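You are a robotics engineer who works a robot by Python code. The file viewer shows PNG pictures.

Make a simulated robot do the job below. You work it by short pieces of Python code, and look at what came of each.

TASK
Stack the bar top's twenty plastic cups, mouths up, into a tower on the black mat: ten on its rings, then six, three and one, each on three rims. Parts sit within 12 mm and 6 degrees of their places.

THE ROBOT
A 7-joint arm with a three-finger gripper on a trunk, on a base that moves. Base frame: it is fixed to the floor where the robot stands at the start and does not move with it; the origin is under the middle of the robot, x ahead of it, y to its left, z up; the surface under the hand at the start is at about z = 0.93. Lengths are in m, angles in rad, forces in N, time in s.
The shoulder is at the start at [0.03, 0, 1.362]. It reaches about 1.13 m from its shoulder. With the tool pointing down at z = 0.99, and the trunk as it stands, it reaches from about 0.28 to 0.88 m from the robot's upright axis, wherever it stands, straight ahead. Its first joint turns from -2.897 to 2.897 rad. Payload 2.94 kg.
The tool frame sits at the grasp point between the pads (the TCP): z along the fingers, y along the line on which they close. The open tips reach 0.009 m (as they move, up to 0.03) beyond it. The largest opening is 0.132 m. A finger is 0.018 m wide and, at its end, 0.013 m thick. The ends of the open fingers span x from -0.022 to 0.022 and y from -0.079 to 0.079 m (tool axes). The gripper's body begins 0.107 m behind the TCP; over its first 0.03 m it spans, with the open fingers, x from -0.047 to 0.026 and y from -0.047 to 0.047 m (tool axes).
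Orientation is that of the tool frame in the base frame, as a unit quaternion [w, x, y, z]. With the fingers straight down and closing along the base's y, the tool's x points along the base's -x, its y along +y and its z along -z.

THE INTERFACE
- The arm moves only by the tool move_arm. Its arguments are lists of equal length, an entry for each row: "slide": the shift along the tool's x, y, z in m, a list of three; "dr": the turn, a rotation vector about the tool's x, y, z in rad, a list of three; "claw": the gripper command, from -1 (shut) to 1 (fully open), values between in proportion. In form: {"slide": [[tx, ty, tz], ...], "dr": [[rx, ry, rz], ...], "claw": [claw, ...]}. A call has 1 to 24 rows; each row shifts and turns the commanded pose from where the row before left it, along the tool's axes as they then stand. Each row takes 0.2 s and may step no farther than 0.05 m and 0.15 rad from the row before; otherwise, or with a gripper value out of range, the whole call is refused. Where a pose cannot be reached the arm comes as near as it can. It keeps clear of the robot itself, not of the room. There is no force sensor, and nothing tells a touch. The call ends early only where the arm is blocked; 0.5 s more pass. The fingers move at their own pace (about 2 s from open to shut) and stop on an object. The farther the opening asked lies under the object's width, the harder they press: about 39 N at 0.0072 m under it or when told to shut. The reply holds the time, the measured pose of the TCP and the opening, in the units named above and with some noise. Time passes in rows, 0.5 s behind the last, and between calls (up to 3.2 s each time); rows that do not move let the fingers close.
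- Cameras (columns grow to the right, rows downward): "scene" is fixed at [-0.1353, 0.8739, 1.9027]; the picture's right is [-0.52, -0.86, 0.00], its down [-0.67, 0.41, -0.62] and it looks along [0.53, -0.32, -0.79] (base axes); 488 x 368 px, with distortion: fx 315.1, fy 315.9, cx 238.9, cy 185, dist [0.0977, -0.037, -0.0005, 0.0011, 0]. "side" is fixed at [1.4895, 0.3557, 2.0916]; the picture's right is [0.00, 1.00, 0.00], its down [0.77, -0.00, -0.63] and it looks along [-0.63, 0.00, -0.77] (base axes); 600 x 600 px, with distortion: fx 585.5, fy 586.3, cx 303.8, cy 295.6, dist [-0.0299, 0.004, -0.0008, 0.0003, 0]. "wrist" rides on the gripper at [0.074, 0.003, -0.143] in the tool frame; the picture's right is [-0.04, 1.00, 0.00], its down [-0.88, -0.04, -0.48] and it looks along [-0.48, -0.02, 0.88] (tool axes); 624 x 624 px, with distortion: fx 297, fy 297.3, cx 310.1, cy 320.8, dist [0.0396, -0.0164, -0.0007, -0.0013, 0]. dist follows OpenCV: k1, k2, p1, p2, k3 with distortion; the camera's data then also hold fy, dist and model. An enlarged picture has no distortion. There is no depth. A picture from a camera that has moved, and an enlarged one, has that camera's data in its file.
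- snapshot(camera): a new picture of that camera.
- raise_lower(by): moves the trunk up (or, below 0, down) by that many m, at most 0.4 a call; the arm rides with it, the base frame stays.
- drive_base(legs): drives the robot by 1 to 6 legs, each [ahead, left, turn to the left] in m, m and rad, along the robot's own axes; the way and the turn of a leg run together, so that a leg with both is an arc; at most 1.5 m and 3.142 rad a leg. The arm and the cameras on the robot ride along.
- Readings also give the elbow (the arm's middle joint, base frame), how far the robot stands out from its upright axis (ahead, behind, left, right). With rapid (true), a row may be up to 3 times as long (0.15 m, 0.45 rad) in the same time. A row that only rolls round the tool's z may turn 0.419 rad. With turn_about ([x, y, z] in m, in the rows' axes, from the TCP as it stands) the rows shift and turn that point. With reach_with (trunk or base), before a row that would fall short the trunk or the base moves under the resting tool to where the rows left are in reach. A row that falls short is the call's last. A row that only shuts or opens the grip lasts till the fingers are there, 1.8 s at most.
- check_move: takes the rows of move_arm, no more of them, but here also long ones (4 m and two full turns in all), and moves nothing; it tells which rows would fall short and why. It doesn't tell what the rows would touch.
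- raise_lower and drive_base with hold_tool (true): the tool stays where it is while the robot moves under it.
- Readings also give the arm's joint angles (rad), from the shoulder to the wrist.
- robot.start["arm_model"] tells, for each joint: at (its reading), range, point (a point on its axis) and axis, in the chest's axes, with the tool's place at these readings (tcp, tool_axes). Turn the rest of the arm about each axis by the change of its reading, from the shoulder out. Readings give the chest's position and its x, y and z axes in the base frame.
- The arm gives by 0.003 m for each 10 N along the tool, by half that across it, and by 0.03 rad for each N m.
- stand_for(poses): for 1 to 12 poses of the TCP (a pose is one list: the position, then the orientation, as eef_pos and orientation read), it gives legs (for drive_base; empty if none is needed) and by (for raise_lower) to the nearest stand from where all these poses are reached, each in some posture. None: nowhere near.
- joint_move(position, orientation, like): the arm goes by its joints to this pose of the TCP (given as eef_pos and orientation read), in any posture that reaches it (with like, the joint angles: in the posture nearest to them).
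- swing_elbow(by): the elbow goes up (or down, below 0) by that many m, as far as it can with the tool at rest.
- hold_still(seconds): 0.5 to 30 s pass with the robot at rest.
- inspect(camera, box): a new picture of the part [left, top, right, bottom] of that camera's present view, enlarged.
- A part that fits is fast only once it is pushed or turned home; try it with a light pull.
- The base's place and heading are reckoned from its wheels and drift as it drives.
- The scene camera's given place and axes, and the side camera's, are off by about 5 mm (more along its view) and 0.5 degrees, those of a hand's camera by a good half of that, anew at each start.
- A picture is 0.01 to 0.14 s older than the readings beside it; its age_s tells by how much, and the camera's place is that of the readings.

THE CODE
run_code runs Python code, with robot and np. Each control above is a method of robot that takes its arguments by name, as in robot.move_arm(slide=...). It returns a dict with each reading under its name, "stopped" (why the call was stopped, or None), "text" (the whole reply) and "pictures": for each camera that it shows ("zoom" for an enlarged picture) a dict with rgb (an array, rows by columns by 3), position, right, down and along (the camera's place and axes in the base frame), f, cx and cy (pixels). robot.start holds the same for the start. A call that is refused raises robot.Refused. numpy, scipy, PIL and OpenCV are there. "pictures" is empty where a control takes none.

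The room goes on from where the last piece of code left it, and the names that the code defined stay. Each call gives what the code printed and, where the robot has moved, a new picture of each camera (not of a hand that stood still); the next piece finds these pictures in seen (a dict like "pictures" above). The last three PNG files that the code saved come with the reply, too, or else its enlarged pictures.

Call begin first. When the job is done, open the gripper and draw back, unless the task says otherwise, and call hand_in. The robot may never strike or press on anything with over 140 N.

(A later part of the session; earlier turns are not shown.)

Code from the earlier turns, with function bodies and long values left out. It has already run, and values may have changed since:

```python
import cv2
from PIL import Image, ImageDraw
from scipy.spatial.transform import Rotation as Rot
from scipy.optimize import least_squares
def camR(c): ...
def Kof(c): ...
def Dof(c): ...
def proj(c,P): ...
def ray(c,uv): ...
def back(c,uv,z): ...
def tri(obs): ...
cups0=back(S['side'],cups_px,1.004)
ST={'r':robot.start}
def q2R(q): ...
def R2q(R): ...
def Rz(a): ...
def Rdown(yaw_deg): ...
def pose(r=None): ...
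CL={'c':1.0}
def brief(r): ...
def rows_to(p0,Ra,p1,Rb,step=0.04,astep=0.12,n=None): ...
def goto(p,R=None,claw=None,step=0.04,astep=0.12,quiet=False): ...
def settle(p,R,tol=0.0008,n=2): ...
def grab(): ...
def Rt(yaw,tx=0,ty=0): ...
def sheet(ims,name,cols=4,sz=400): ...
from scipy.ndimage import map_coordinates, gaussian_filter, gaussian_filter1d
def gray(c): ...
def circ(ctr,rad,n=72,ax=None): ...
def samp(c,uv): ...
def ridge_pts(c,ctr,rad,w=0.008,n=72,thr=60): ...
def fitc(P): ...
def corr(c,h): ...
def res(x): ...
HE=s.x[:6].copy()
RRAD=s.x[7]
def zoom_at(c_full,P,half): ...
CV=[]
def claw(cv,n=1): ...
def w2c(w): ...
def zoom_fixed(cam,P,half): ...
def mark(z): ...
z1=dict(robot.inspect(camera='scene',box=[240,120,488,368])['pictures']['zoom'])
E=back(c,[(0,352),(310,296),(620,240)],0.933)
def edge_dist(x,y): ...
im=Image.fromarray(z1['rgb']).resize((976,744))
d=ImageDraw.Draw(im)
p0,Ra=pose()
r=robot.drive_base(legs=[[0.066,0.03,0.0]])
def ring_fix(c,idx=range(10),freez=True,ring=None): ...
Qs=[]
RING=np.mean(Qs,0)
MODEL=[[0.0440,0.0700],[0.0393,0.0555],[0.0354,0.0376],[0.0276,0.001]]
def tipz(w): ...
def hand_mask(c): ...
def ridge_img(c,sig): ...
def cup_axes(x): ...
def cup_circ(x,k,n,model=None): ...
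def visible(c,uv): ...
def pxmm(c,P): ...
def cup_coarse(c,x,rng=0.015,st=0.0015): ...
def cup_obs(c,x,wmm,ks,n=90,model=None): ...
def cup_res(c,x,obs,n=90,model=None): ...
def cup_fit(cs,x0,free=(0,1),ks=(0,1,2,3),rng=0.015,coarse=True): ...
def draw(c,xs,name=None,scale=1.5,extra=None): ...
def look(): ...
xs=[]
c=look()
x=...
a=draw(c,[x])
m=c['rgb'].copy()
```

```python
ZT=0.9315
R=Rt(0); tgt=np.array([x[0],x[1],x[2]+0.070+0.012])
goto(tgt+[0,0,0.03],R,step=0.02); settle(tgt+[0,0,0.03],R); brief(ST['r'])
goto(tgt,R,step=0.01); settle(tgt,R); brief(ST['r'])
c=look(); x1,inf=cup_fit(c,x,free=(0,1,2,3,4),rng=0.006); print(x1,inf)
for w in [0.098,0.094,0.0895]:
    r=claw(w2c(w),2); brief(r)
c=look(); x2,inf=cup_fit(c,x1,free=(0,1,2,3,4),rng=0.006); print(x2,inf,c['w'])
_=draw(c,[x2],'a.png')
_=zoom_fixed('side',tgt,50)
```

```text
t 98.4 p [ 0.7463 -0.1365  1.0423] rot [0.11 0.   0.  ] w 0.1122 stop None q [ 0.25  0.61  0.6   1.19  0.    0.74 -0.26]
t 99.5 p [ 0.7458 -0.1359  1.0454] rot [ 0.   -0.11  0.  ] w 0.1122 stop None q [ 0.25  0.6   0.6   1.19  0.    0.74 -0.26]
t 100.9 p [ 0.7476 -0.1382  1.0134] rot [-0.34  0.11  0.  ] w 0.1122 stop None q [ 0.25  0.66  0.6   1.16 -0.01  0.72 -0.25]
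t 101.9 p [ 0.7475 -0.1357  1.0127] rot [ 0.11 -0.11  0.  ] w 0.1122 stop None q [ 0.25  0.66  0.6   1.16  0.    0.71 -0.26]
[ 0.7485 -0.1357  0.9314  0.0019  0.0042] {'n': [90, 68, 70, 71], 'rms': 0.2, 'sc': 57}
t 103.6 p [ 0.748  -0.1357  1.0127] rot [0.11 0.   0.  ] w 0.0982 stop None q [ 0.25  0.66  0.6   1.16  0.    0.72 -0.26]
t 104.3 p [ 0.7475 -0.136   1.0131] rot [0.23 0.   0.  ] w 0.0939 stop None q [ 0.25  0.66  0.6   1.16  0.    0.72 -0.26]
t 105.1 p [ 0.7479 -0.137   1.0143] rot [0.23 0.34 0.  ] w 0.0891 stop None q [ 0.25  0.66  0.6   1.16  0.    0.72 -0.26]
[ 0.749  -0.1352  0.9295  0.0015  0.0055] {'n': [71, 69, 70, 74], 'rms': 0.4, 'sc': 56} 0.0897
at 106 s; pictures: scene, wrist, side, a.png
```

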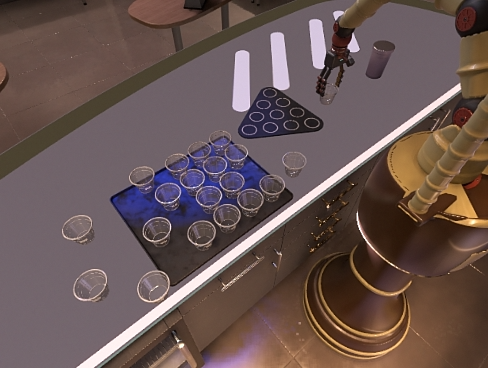

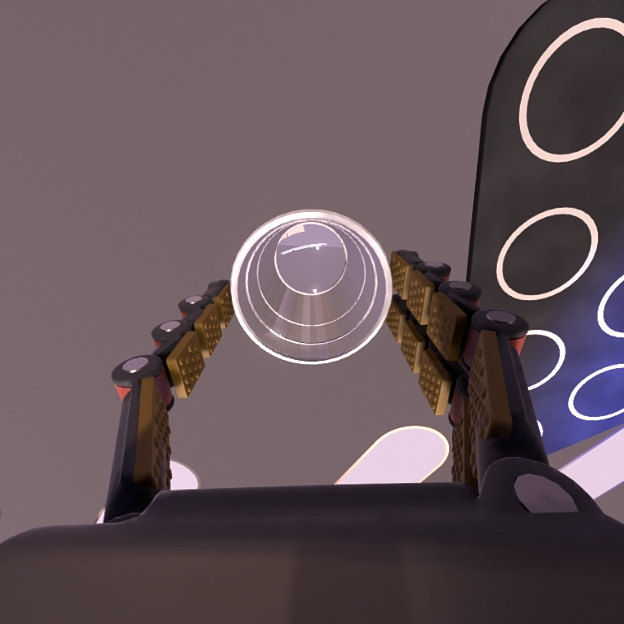

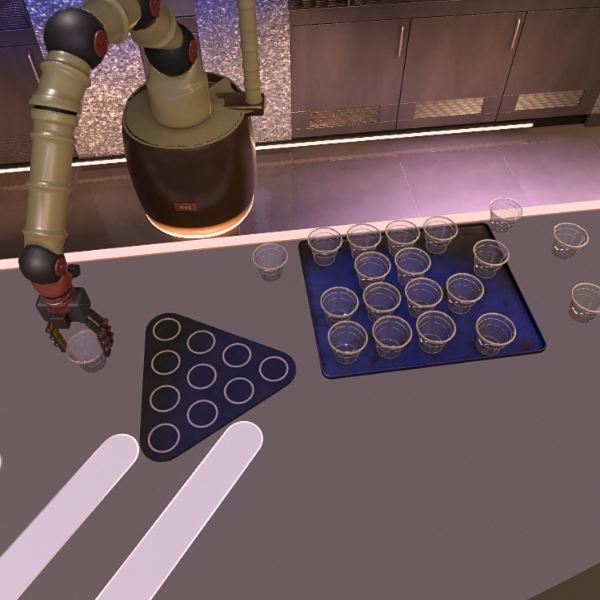

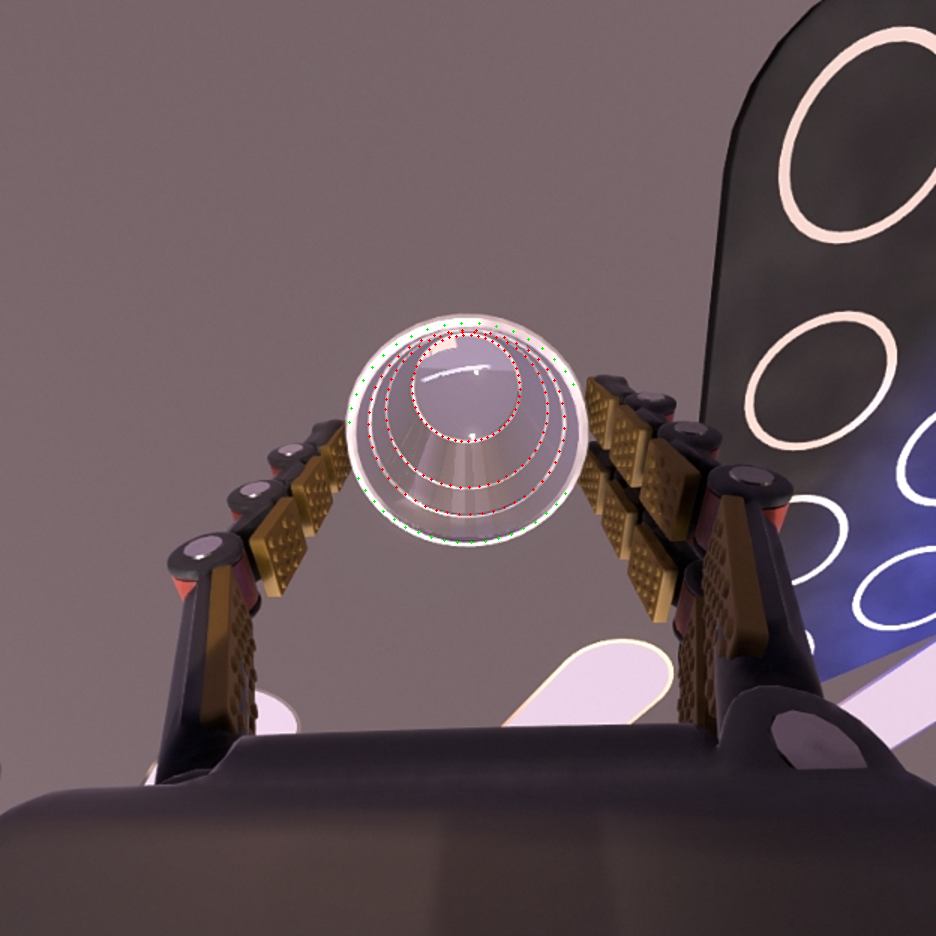

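```python
def in_tool(c,x):
    p,R=c['tp'],c['tR']; return R.T@(x[:3]-p), R.T@cup_axes(x)[:,2]
print(in_tool(c,x2))
goto(tgt+[0,0,0.02],R,step=0.004)
c=look(); x3,inf=cup_fit(c,x2+[0,0,0.02,0,0],free=(0,1,2,3,4),rng=0.006); print(x3,inf,c['w'],in_tool(c,x3))
_=draw(c,[x3],'a.png')
```

```text
(array([-0.0016,  0.0014,  0.0848]), array([ 0.0005,  0.0025, -1.    ]))
t 106.9 p [ 0.747  -0.1346  1.0329] rot [-0.11 -0.11 -0.11] w 0.0889 stop None q [ 0.25  0.62  0.6   1.18  0.    0.73 -0.25]
[ 0.7484 -0.1357  0.9476 -0.0022  0.0001] {'n': [72, 69, 70, 74], 'rms': 0.42, 'sc': 56} 0.0889 (array([-0.0011, -0.0008,  0.0849]), array([-0.0001,  0.0002, -1.    ]))
at 107 s; pictures: scene, wrist, side, a.png
```

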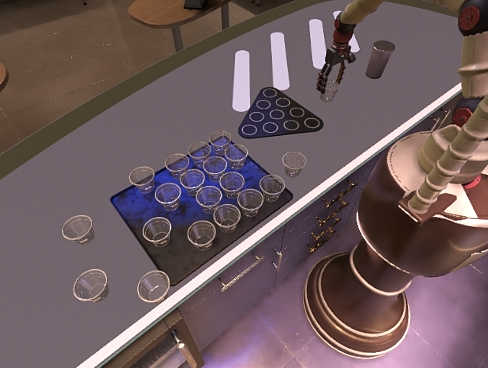

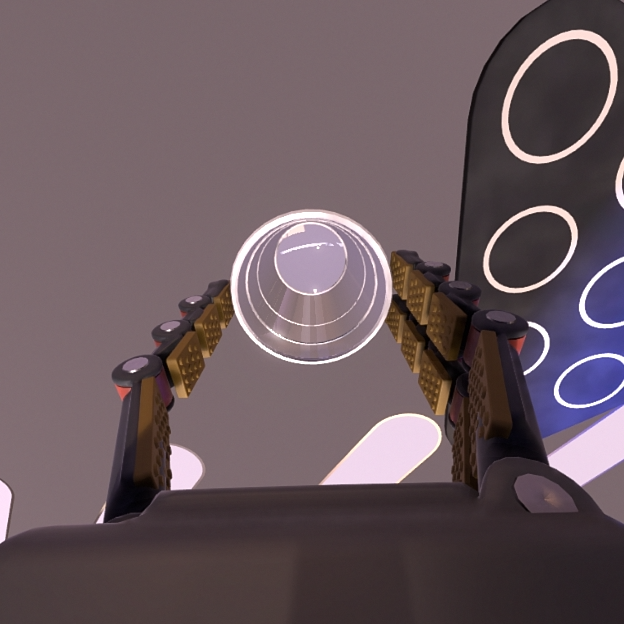

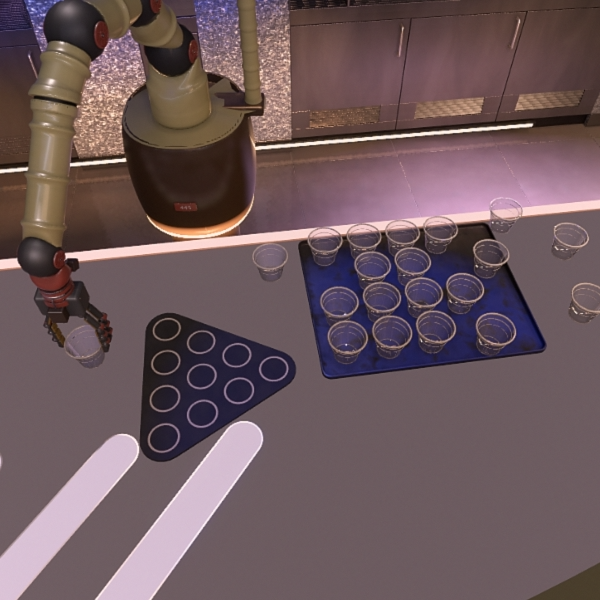

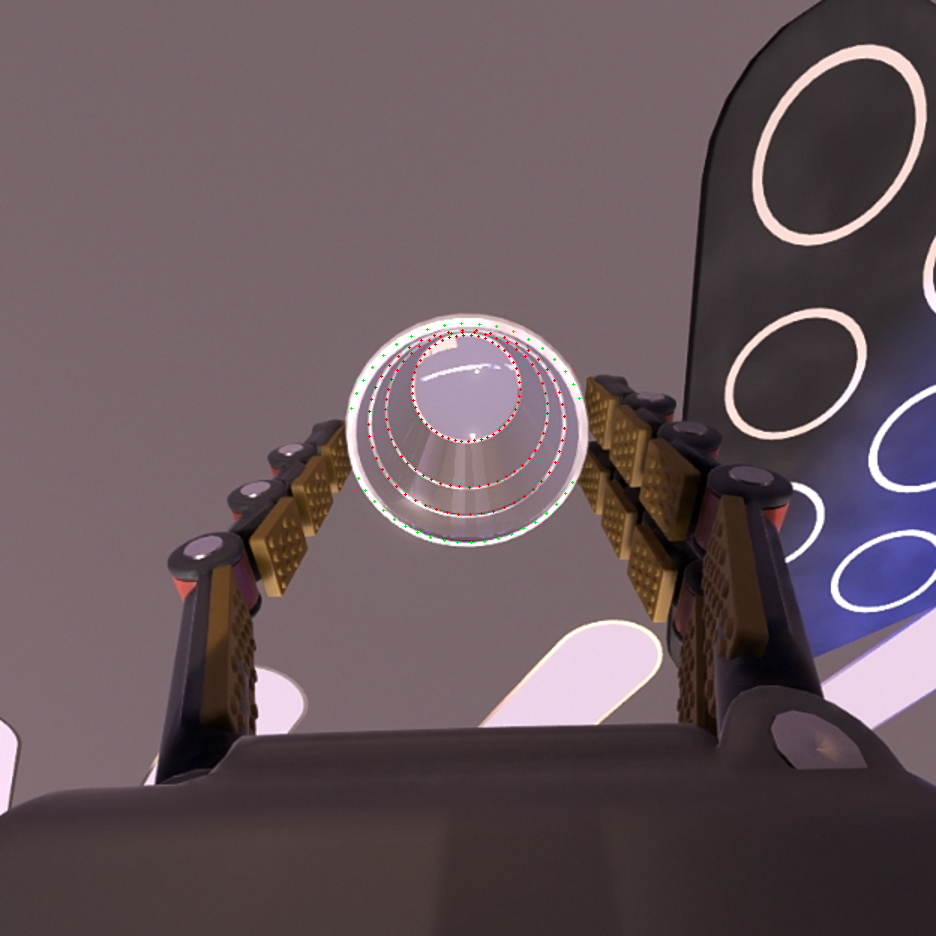

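```python
z=zoom_at(grab(),x3[:3]+[0,0,0.06],95); z['tp'],z['tR'],z['w']=c['tp'],c['tR'],c['w']
x4,inf=cup_fit(z,x3,free=(0,1,2,3,4),rng=0.004); print(x4,inf)
ob=cup_obs(z,x4,3,(0,1,2,3))
for k,ii,q,nn,s in ob:
    e=((proj(z,cup_circ(x4,k,90))[ii]-q)*nn).sum(1)/s; print(k,[(int(i*4),round(float(v),1)) for i,v in zip(ii[::4],e[::4])])
_=draw(z,[x4],'a.png')
```

```text
[ 0.7485 -0.1355  0.9477 -0.0012  0.0003] {'n': [72, 68, 70, 74], 'rms': 0.42, 'sc': 58}
0 [(0, 0.5), (16, 0.5), (32, 0.3), (48, 0.0), (64, -0.2), (120, -0.3), (136, 0.1), (152, 0.5), (168, 0.8), (184, 0.7), (200, 0.7), (216, 0.3), (232, -0.1), (248, -0.6), (296, -0.4), (312, 0.0), (328, 0.3), (344, 0.5)]
1 [(0, 0.6), (16, 0.5), (32, 0.4), (48, 0.1), (64, -0.2), (80, -0.4), (96, -0.5), (112, -0.4), (128, 0.0), (232, -0.1), (248, -0.4), (264, -0.4), (280, -0.4), (296, -0.3), (312, 0.1), (328, 0.4), (344, 0.6)]
2 [(0, 0.4), (16, 0.3), (32, 0.2), (48, 0.1), (64, -0.1), (80, -0.3), (96, -0.2), (112, -0.1), (136, 2.8), (240, 0.0), (256, -0.2), (272, -0.2), (288, -0.2), (304, -0.1), (320, 0.1), (336, 0.3), (352, 0.4)]
3 [(0, -0.0), (20, -0.1), (36, -0.2), (52, -0.3), (68, -0.3), (84, 0.1), (100, -0.4), (116, -0.4), (132, -0.1), (148, 0.3), (228, 0.1), (252, -0.4), (268, -0.4), (284, -0.4), (300, -0.4), (316, -0.2), (332, -0.2), (348, -0.1)]
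at 108 s; pictures: scene, wrist, side, a.png
```

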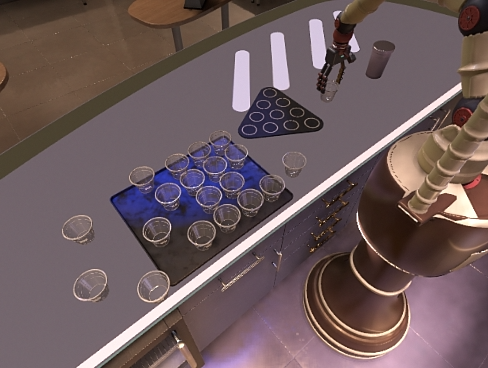

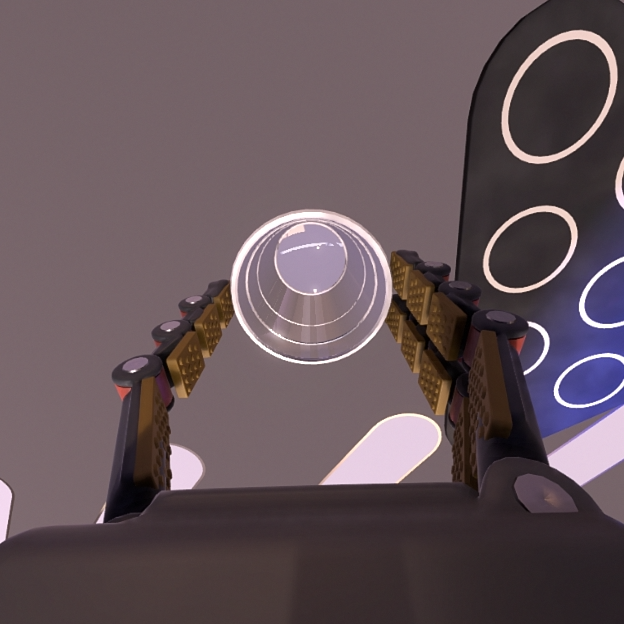

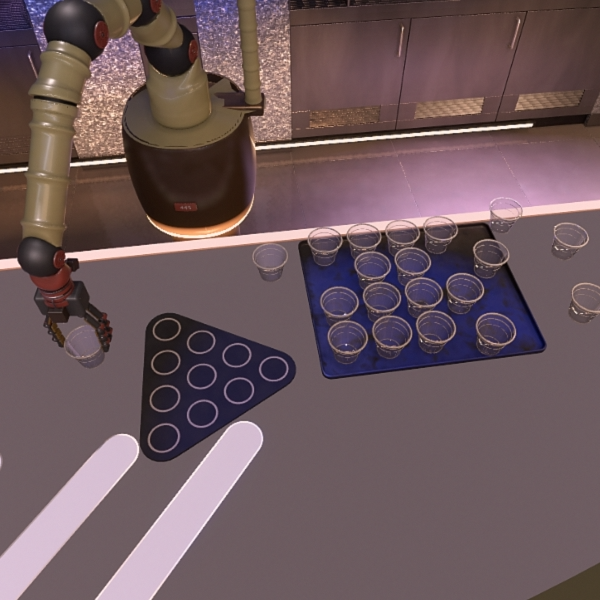

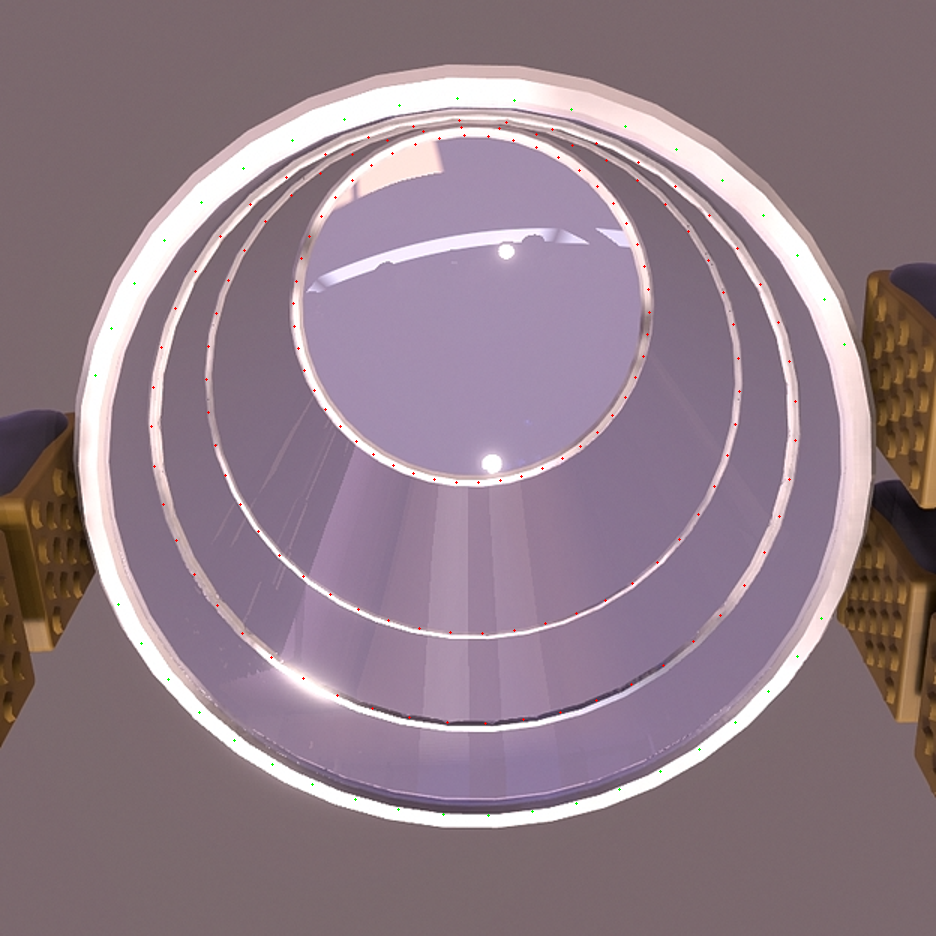

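```python
def cup_circ(x,k,n,model=None):
    r,h=(model or MODEL)[k]; A=cup_axes(x); a=np.linspace(0,2*np.pi,n,endpoint=False); rr=r+0*a
    if len(x)>5: rr=r+x[5]*(h/0.07)*np.cos(2*(a-x[6]))
    return np.c_[rr*np.cos(a),rr*np.sin(a),0*a+h]@A.T+x[:3]
def cup_fit(cs,x0,free=(0,1),ks=(0,1,2,3),rng=0.015,coarse=True):
    cs=cs if isinstance(cs,list) else [cs]
    x=np.array(list(x0)+[0]*(5-len(x0)),float); free=list(free); sc=None
    if coarse: x,sc=cup_coarse(cs[0],x,rng)
    for it,(wmm,kk) in enumerate([(4,(0,)),(3,(0,)),(2.5,ks),(1.8,ks),(1.5,ks)]):
        obs=[cup_obs(c,x,wmm,kk) for c in cs]; fr=[i for i in free if i<3 or (it>=1 and i<5) or it>=2]
        def f(v):
            y=x.copy(); y[fr]=v; return np.concatenate([cup_res(c,y,o) for c,o in zip(cs,obs)])
        if sum(len(o[1]) for ob in obs for o in ob)<10: return x,dict(n=[0],rms=9,sc=sc)
        s=least_squares(f,x[fr],loss='cauchy',f_scale=0.4,x_scale=np.array([.001,.001,.001,.02,.02,.001,1])[fr]); x[fr]=s.x
    return x,dict(n=[len(o[1]) for o in obs[0]],rms=round(float(np.median(np.abs(s.fun))*1.48),2),sc=None if sc is None else round(sc))
def yaw_of(R): return np.arctan2(-R[1,0],-R[0,0])
HELD={'t':np.array([0,0,0.083])}
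def held_fit(c,rng=0.004):
    p,R=c['tp'],c['tR']; x0=np.r_[p+R@HELD['t'],0,0,0.0005,yaw_of(R)]
    x,inf=cup_fit(c,x0,free=(0,1,2,3,4,5),rng=rng); t,ax=in_tool(c,x)
    return x,t,inf
print(held_fit(z)); print(held_fit(c))
def rel(d,R=None,step=0.01,claw=None):
    p0,Ra=pose(); return goto(p0+np.array(d),R,claw=claw,step=step,quiet=True)
goto([0.76,-0.12,1.07],Rt(0),step=0.02)
goto(RING[3]+[0,0,0.083+0.04],Rt(0),step=0.025)
c=look(); xh,t,inf=held_fit(c); print(xh,t,inf)
Q=ring_fix(c,idx=[1,2,5,6,8]); print(Q[3],RING[3])
_=draw(c,[xh],'a.png',extra=circ(RING[3],RRAD,24))
```

```text
(array([ 0.7482, -0.1355,  0.9481, -0.0012,  0.004 ,  0.0007, -0.002 ]), array([-0.0009, -0.0006,  0.0844]), {'n': [72, 69, 71, 77], 'rms': 0.12, 'sc': 58})
(array([ 0.748 , -0.1357,  0.9481, -0.0014,  0.0053,  0.0007, -0.002 ]), array([-0.0007, -0.0008,  0.0844]), {'n': [72, 70, 71, 74], 'rms': 0.18, 'sc': 57})
t 109.6 p [ 0.7601 -0.1213  1.071 ] rot [-0.11 -0.11 -0.11] w 0.0889 stop None q [ 0.22  0.6   0.57  1.18  0.    0.8  -0.23]
t 112.3 p [0.9409 0.0612 1.0605] rot [-0.23  0.23  0.  ] w 0.0889 stop None q [-0.04  1.2   0.19  0.55 -0.    1.2   0.04]
[ 0.9428  0.0616  0.9761 -0.0059  0.0035  0.0007  0.    ] [-0.002   0.0014  0.0836] {'n': [68, 60, 67, 75], 'rms': 0.25, 'sc': 50}
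rings 3 shift [1.8977 1.7694 0.2228 0.0423] rms 0.105
[0.9432 0.0592 0.9393] [0.9413 0.0575 0.9391]
at 113 s; pictures: scene, wrist, side, a.png
```

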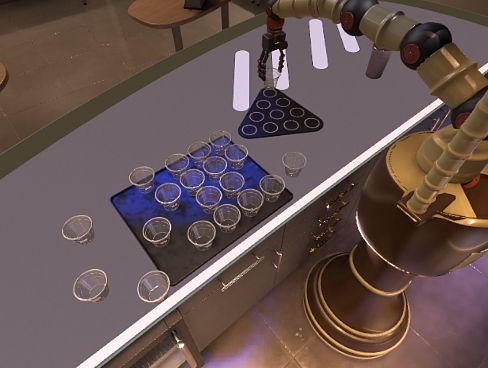

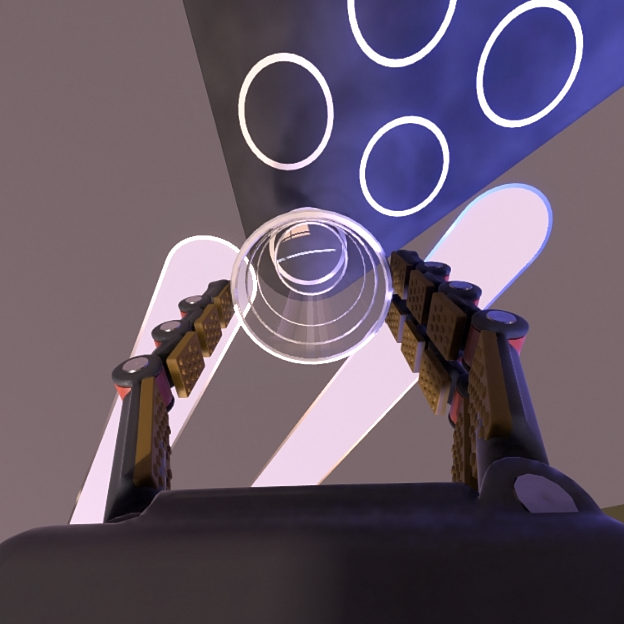

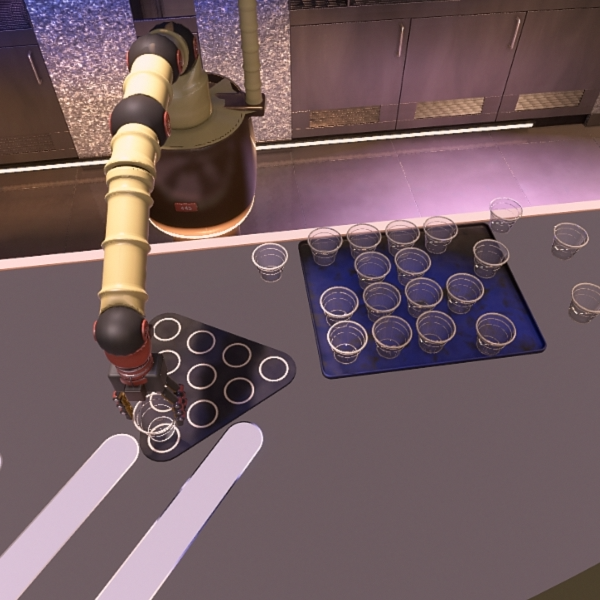

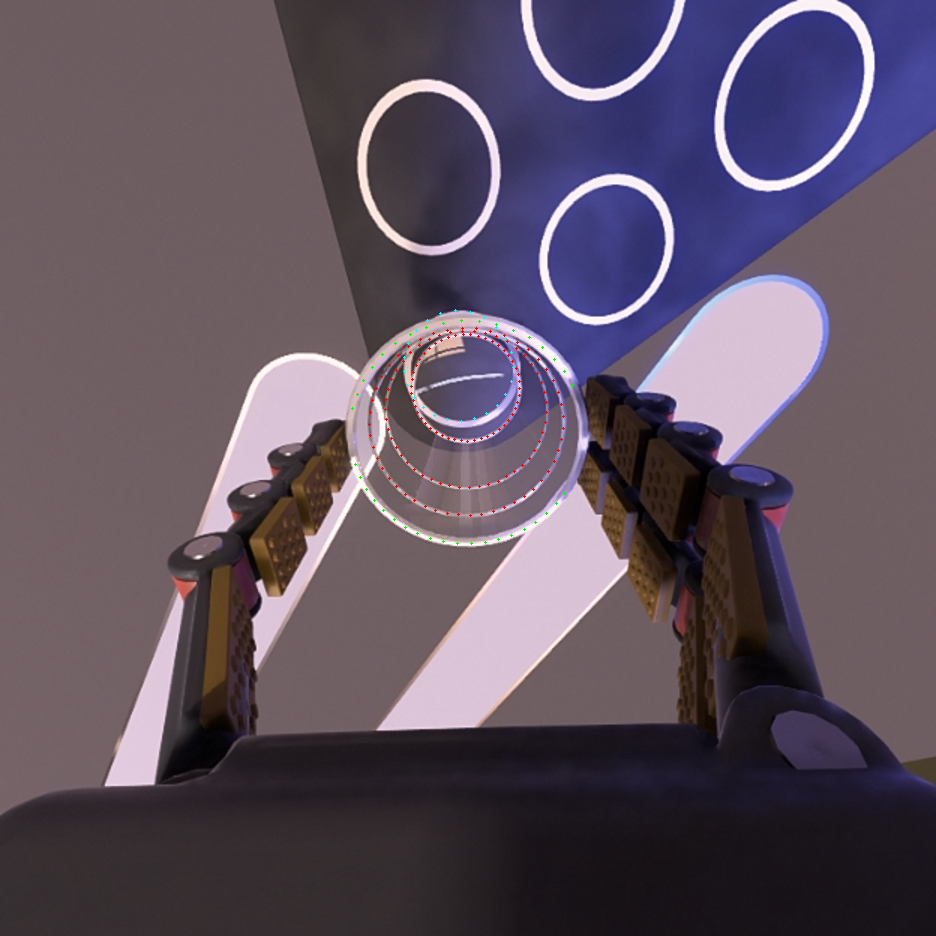

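```python
PLACED={}   # slot -> pose (bottom centre)
def with_mask(c,xh):
    c2=dict(c); m=hand_mask(c)
    if xh is not None:
        uv=proj(c,np.vstack([cup_circ(xh,0,48,[[0.048,0.072]]),cup_circ(xh,0,48,[[0.031,0.0]])])); cv2.fillConvexPoly(m,cv2.convexHull(uv.astype(np.int32)),1)
    c2['mask']=m; return c2
def scene_shift(c,tgt,xh=None,maxd=0.21,verbose=False):
    c2=with_mask(c,xh); RM=[[RRAD,0.0]]; items=[]
    for j in range(10):
        if j not in PLACED and np.linalg.norm(RING[j,:2]-tgt[:2])<maxd: items.append((np.r_[RING[j],0,0],RM,(0,)))
    top=max([v[2] for v in PLACED.values()]+[0])
    for k,v in PLACED.items():
        if np.linalg.norm(v[:2]-tgt[:2])<maxd and v[2]>tgt[2]-0.09: items.append((np.r_[v[:3],0,0],None,(0,1)))
    d=np.zeros(3)
    for wmm in [5,3.5,2.5,2]:
        obs=[cup_obs(c2,x+np.r_[d,0,0],wmm,ks if wmm<3 else (0,),model=m) for x,m,ks in items]
        def f(v): return np.concatenate([cup_res(c2,x+np.r_[v,0,0],o,model=m) for (x,m,ks),o in zip(items,obs)]+[v*100])
        s=least_squares(f,d,loss='cauchy',f_scale=0.5,x_scale=0.001); d=s.x
    return d,dict(n=len(s.fun)-3,rms=round(float(np.median(np.abs(s.fun))*1.48),2))
def check_place(tgt,show=True):
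    c=look(); xh,t,inf=held_fit(c); d,i2=scene_shift(c,tgt,xh); err=xh[:3]-(tgt+d)
    if show: print(' held t',(t*1000).round(1),'tilt',np.degrees(xh[3:5]).round(1),'oval %.1f'%(xh[5]*1000),inf['rms'],'| shift',(d*1000).round(1),i2,'| err',(err*1000).round(1))
    return c,xh,t,inf,d,i2,err
tg=RING[3].copy()
c,xh,t,inf,d,i2,err=check_place(tg)
rel(-err+[0,0,0.008],Rt(0),step=0.008)
c,xh,t,inf,d,i2,err=check_place(tg)
rel(-err+[0,0,0.0],Rt(0),step=0.003)
c,xh,t,inf,d,i2,err=check_place(tg); brief(ST['r'])
```

```text
held t [-2.   1.3 83.6] tilt [-0.3  0.2] oval 0.7 0.28 | shift [1.5 1.5 0.5] {'n': 305, 'rms': 0.14} | err [-0.3  2.4 36.9]
 held t [-1.9 -0.8 84.8] tilt [-0.2 -0.3] oval 0.7 0.23 | shift [1.7 0.4 0.3] {'n': 279, 'rms': 0.14} | err [0.8 0.3 8.3]
 held t [-0.4 -1.  84.6] tilt [-0.1  0.7] oval 0.8 0.26 | shift [-0.2 -0.6 -0.2] {'n': 268, 'rms': 0.13} | err [-2.4 -1.   0.4]
t 117.1 p [0.9391 0.0568 1.0239] rot [0.   0.57 0.46] w 0.0889 stop None q [-0.03  1.25  0.19  0.53  0.    1.17  0.02]
at 117 s; pictures: scene, wrist, side
```

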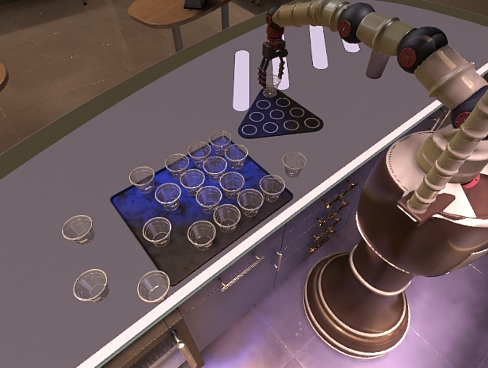

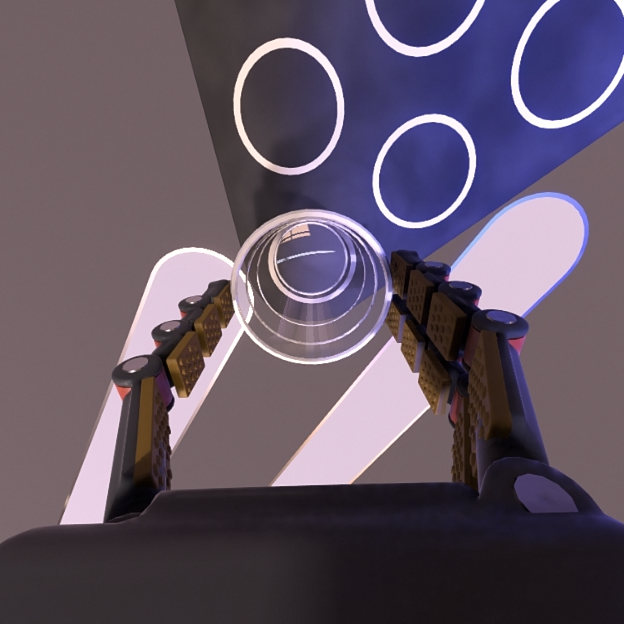

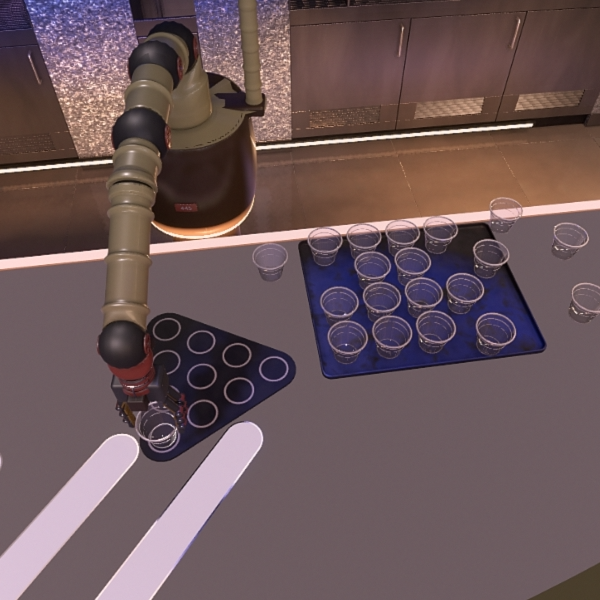

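```python
def shift(d,step=0.01):
    p0,Ra=pose(); d=np.array(d,float); n=max(1,int(np.ceil(np.linalg.norm(d)/step)))
    r=robot.move_arm(slide=[(Ra.T@d/n).tolist()]*n,dr=[[0,0,0]]*n,claw=[CL['c']]*n); ST['r']=r
    if r['stopped']: print('STOPPED',r['text'])
    return r
shift([0,0,0.004]); c,xh,t,inf,d,i2,err=check_place(tg)
for i in range(2):
    shift([0,0,0]); c,xh,t,inf,d,i2,err=check_place(tg)
for i in range(2):
    shift([-err[0],-err[1],0]); c,xh,t,inf,d,i2,err=check_place(tg)
shift(-err,0.003); c,xh,t,inf,d,i2,err=check_place(tg)
```

```text
held t [-0.7 -0.5 85.9] tilt [-0.3  0.7] oval 0.7 0.2 | shift [-0.2  0.5 -0.8] {'n': 274, 'rms': 0.13} | err [-1.7 -1.8  5. ]
 held t [-0.7 -0.6 86. ] tilt [-0.3  0.7] oval 0.7 0.2 | shift [-0.2  0.4 -0.8] {'n': 275, 'rms': 0.13} | err [-1.8 -1.8  5. ]
 held t [-0.7 -0.5 86. ] tilt [-0.3  0.6] oval 0.7 0.2 | shift [-0.1  0.4 -0.8] {'n': 275, 'rms': 0.13} | err [-1.8 -1.8  5. ]
 held t [-2.5 -1.  83.2] tilt [0.1 0.4] oval 0.7 0.21 | shift [ 1.8 -0.1  0.3] {'n': 276, 'rms': 0.14} | err [-0.6  0.5  5. ]
 held t [-2.5 -0.3 82.7] tilt [-0.1  0.3] oval 0.6 0.21 | shift [ 1.1 -0.3  1.1] {'n': 269, 'rms': 0.12} | err [0.9 0.4 4.7]
 held t [-0.3  1.3 83.8] tilt [-0.1  0.6] oval 0.7 0.25 | shift [-0.2  1.2  0.5] {'n': 265, 'rms': 0.13} | err [-1.3 -0.6 -0.1]
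at 123 s; pictures: scene, wrist, side
```

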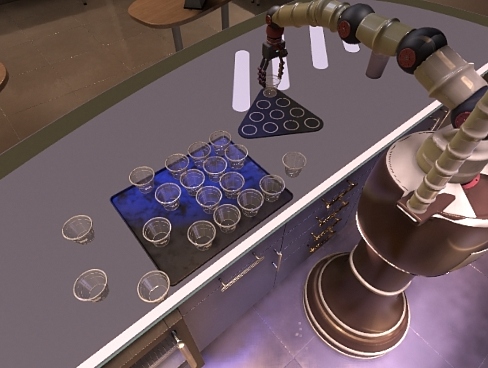

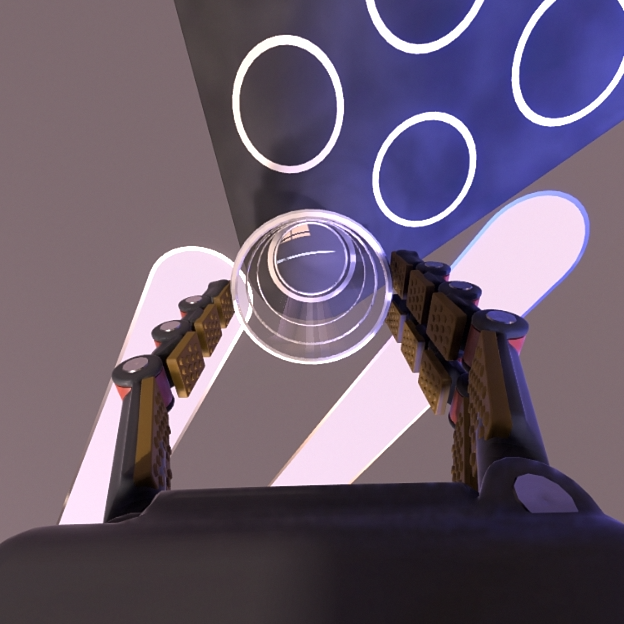

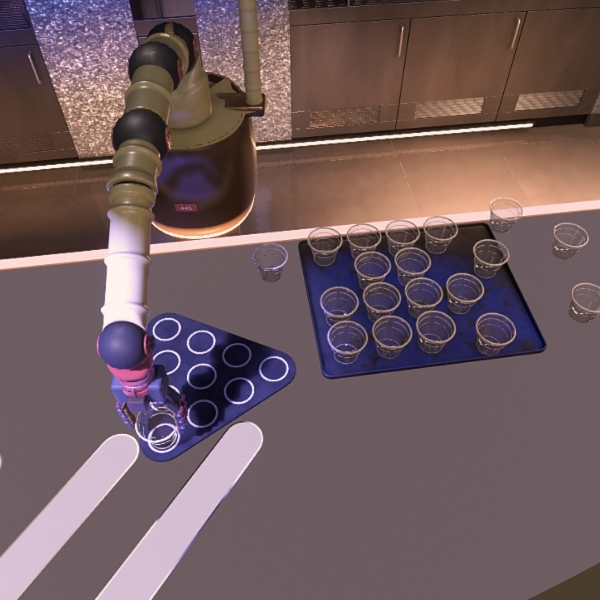

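```python
r=claw(w2c(0.100),3); brief(r)
c=look(); x5,inf=cup_fit(c,xh,free=(0,1,2,3,4,5),rng=0.003); d,i2=scene_shift(c,tg,x5); print((x5[:3]-tg-d)*1000,np.degrees(x5[3:5]),x5[5]*1000,inf,i2)
shift([0,0,0.05],0.0125)
c=look(); x5,inf=cup_fit(c,xh,free=(0,1,2,3,4,5),rng=0.003); d,i2=scene_shift(c,tg,x5); print((x5[:3]-tg-d)*1000,np.degrees(x5[3:5]),x5[5]*1000,inf,i2)
PLACED[3]=x5[:3]-d
```

```text
t 124.6 p [0.9403 0.0571 1.0231] rot [0.46 0.34 0.57] w 0.1 stop None q [-0.03  1.26  0.18  0.52  0.01  1.17  0.02]
[-1.7304 -0.0729 -0.3664] [0.0436 0.1412] 0.39118177049678343 {'n': [89, 68, 70, 79], 'rms': 0.22, 'sc': 52} {'n': 265, 'rms': 0.13}
[-1.5824 -0.0004 -0.9638] [-0.0382  0.1848] 0.2767234136028182 {'n': [88, 69, 73, 85], 'rms': 0.29, 'sc': 54} {'n': 318, 'rms': 0.15}
at 127 s; pictures: scene, wrist, side
```

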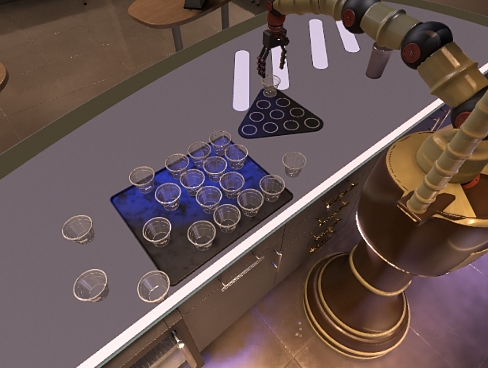

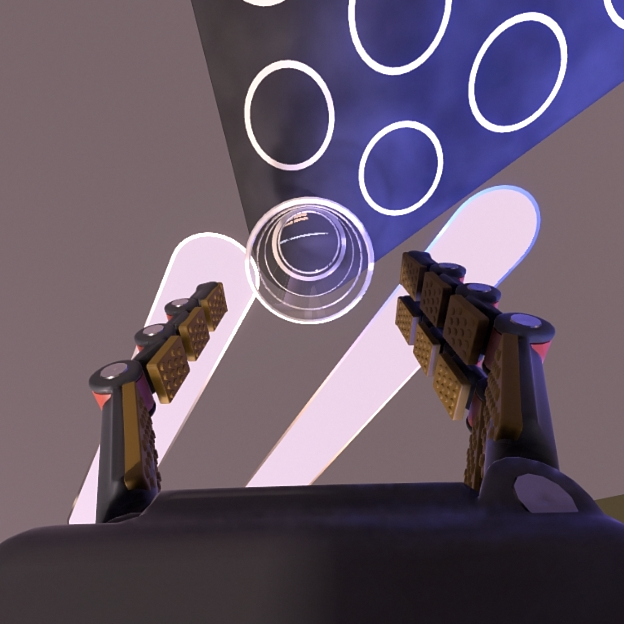

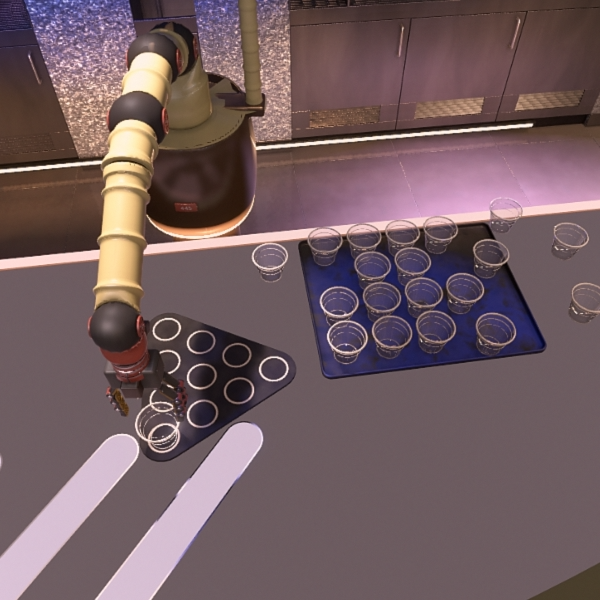

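```python
z=zoom_at(grab(),x5[:3]+[0,0,0.06],80); z['tp'],z['tR'],z['w']=c['tp'],c['tR'],c['w']
print(cup_fit(z,x5,free=(0,1,2,3,4,5),rng=0.003))
for cc in CV: print(cup_fit(cc,[0.7488,-0.1357,0.9325,0,0,0,0],free=(0,1,2,3,4,5)))
goto([0.85,0.12,1.18],Rt(0),claw=1.0)
SV=[]
for p,R in [([0.66,0.52,1.22],Rt(30)),([0.52,0.66,1.22],Rt(60)),([0.50,0.42,1.22],Rt(30))]:
    goto(p,R); SV.append(look())
CUPS={}
for i in range(1,20):
    z0=0.9315 if i in (1,17,18,19) else 0.935
    est=[]
    for c in SV:
        x0=np.r_[cups0[i,:2]+[0.0,-0.003],z0,0,0]; uv=proj(c,cup_circ(x0,0,36))
        if visible(c,uv).mean()<0.85: continue
        x,inf=cup_fit(c,x0,free=(0,1,2),rng=0.018); est.append((x[:3],inf['rms'],inf['sc']))
    print(i,cups0[i,:2],est)
    good=[e[0] for e in est if e[1]<0.6]
    CUPS[i]=np.median(good,0) if good else np.r_[cups0[i,:2],z0]
sheet([draw(c,list(CUPS.values())) for c in SV[:2]],'a.png',2,900)
```

```text
(array([0.9409, 0.0563, 0.9388, 0.0012, 0.0045, 0.0003, 0.008 ]), {'n': [90, 69, 75, 89], 'rms': 0.2, 'sc': 57})
(array([ 0.7482, -0.1361,  0.9317,  0.0008,  0.0027,  0.    ,  0.    ]), {'n': [90, 90, 90, 89], 'rms': 0.13, 'sc': 59})
(array([ 0.7491, -0.1365,  0.9335,  0.0001,  0.0077,  0.0003,  0.    ]), {'n': [90, 42, 67, 70], 'rms': 0.15, 'sc': 57})
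(array([ 0.7483, -0.1357,  0.9313,  0.0026,  0.0017, -0.0002,  0.    ]), {'n': [90, 62, 69, 66], 'rms': 0.22, 'sc': 59})
t 129.3 p [0.8488 0.1196 1.1798] rot [0.   0.   0.11] w 0.1319 stop None q [-0.12  0.71  0.37  0.97  0.    1.1   0.12]
t 132.3 p [0.6615 0.5185 1.2196] rot [-0.23  0.   29.8 ] w 0.1319 stop None q [-0.71  0.65  0.35  1.   -0.    1.14  0.2 ]
t 134.9 p [0.5205 0.6605 1.2171] rot [ 0.12  0.   60.1 ] w 0.1319 stop None q [-0.98  0.69  0.33  0.96  0.    1.16 -0.07]
t 137.9 p [0.5018 0.4155 1.2217] rot [ 0.   -0.35 29.8 ] w 0.1319 stop None q [-0.76  0.14  0.56  1.56 -0.    0.87  0.24]
1 [0.4729 0.2711] [(array([0.4723, 0.2712, 0.9307]), 0.3, 59)]
2 [0.4164 0.4094] [(array([0.4182, 0.4138, 0.9356]), 0.27, 56)]
3 [0.4055 0.5141] [(array([0.404 , 0.5166, 0.936 ]), 0.33, 57)]
4 [0.3908 0.615 ] [(array([0.3893, 0.6218, 0.9349]), 0.25, 57), (array([0.3897, 0.6197, 0.936 ]), 0.35, 57)]
5 [0.3758 0.7174] [(array([0.3755, 0.7246, 0.9354]), 0.34, 58)]
6 [0.5073 0.5273] [(array([0.5069, 0.533 , 0.9373]), 0.34, 29), (array([0.5063, 0.5326, 0.9343]), 0.28, 58), (array([0.5071, 0.5312, 0.9348]), 0.39, 58)]
7 [0.4972 0.6287] [(array([0.4922, 0.6364, 0.9362]), 0.35, 53), (array([0.4923, 0.6359, 0.9342]), 0.31, 54)]
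8 [0.4628 0.8352] []
9 [0.6191 0.4404] [(array([0.6238, 0.4441, 0.9356]), 0.26, 56), (array([0.6231, 0.4438, 0.9354]), 0.35, 60), (array([0.6239, 0.4419, 0.9357]), 0.42, 60)]
10 [0.607  0.5414] [(array([0.6097, 0.5476, 0.9347]), 0.35, 41), (array([0.6096, 0.5465, 0.9342]), 0.36, 59), (array([0.6099, 0.5451, 0.9354]), 0.35, 59)]
11 [0.5948 0.6437] [(array([0.5954, 0.6504, 0.9364]), 0.34, 51), (array([0.5957, 0.6498, 0.934 ]), 0.26, 59)]
12 [0.5792 0.7456] [(array([0.5816, 0.753 , 0.9342]), 0.38, 57)]
13 [0.7235 0.4545] [(array([0.7271, 0.4583, 0.9355]), 0.33, 59), (array([0.7261, 0.4558, 0.9366]), 0.4, 59)]
14 [0.7126 0.5577] [(array([0.7129, 0.5616, 0.9354]), 0.35, 59), (array([0.7123, 0.5606, 0.9353]), 0.37, 59), (array([0.712 , 0.5587, 0.9366]), 0.42, 57)]
15 [0.6959 0.6583] [(array([0.6984, 0.6643, 0.9367]), 0.33, 59), (array([0.6982, 0.6619, 0.9363]), 0.47, 57)]
16 [0.702  0.7958] [(array([0.7055, 0.8015, 0.9359]), 0.42, 56)]
17 [0.3019 0.9067] []
18 [0.4015 1.057 ] []
19 [0.6079 1.0409] []
at 138 s; pictures: scene, wrist, side, a.png
```

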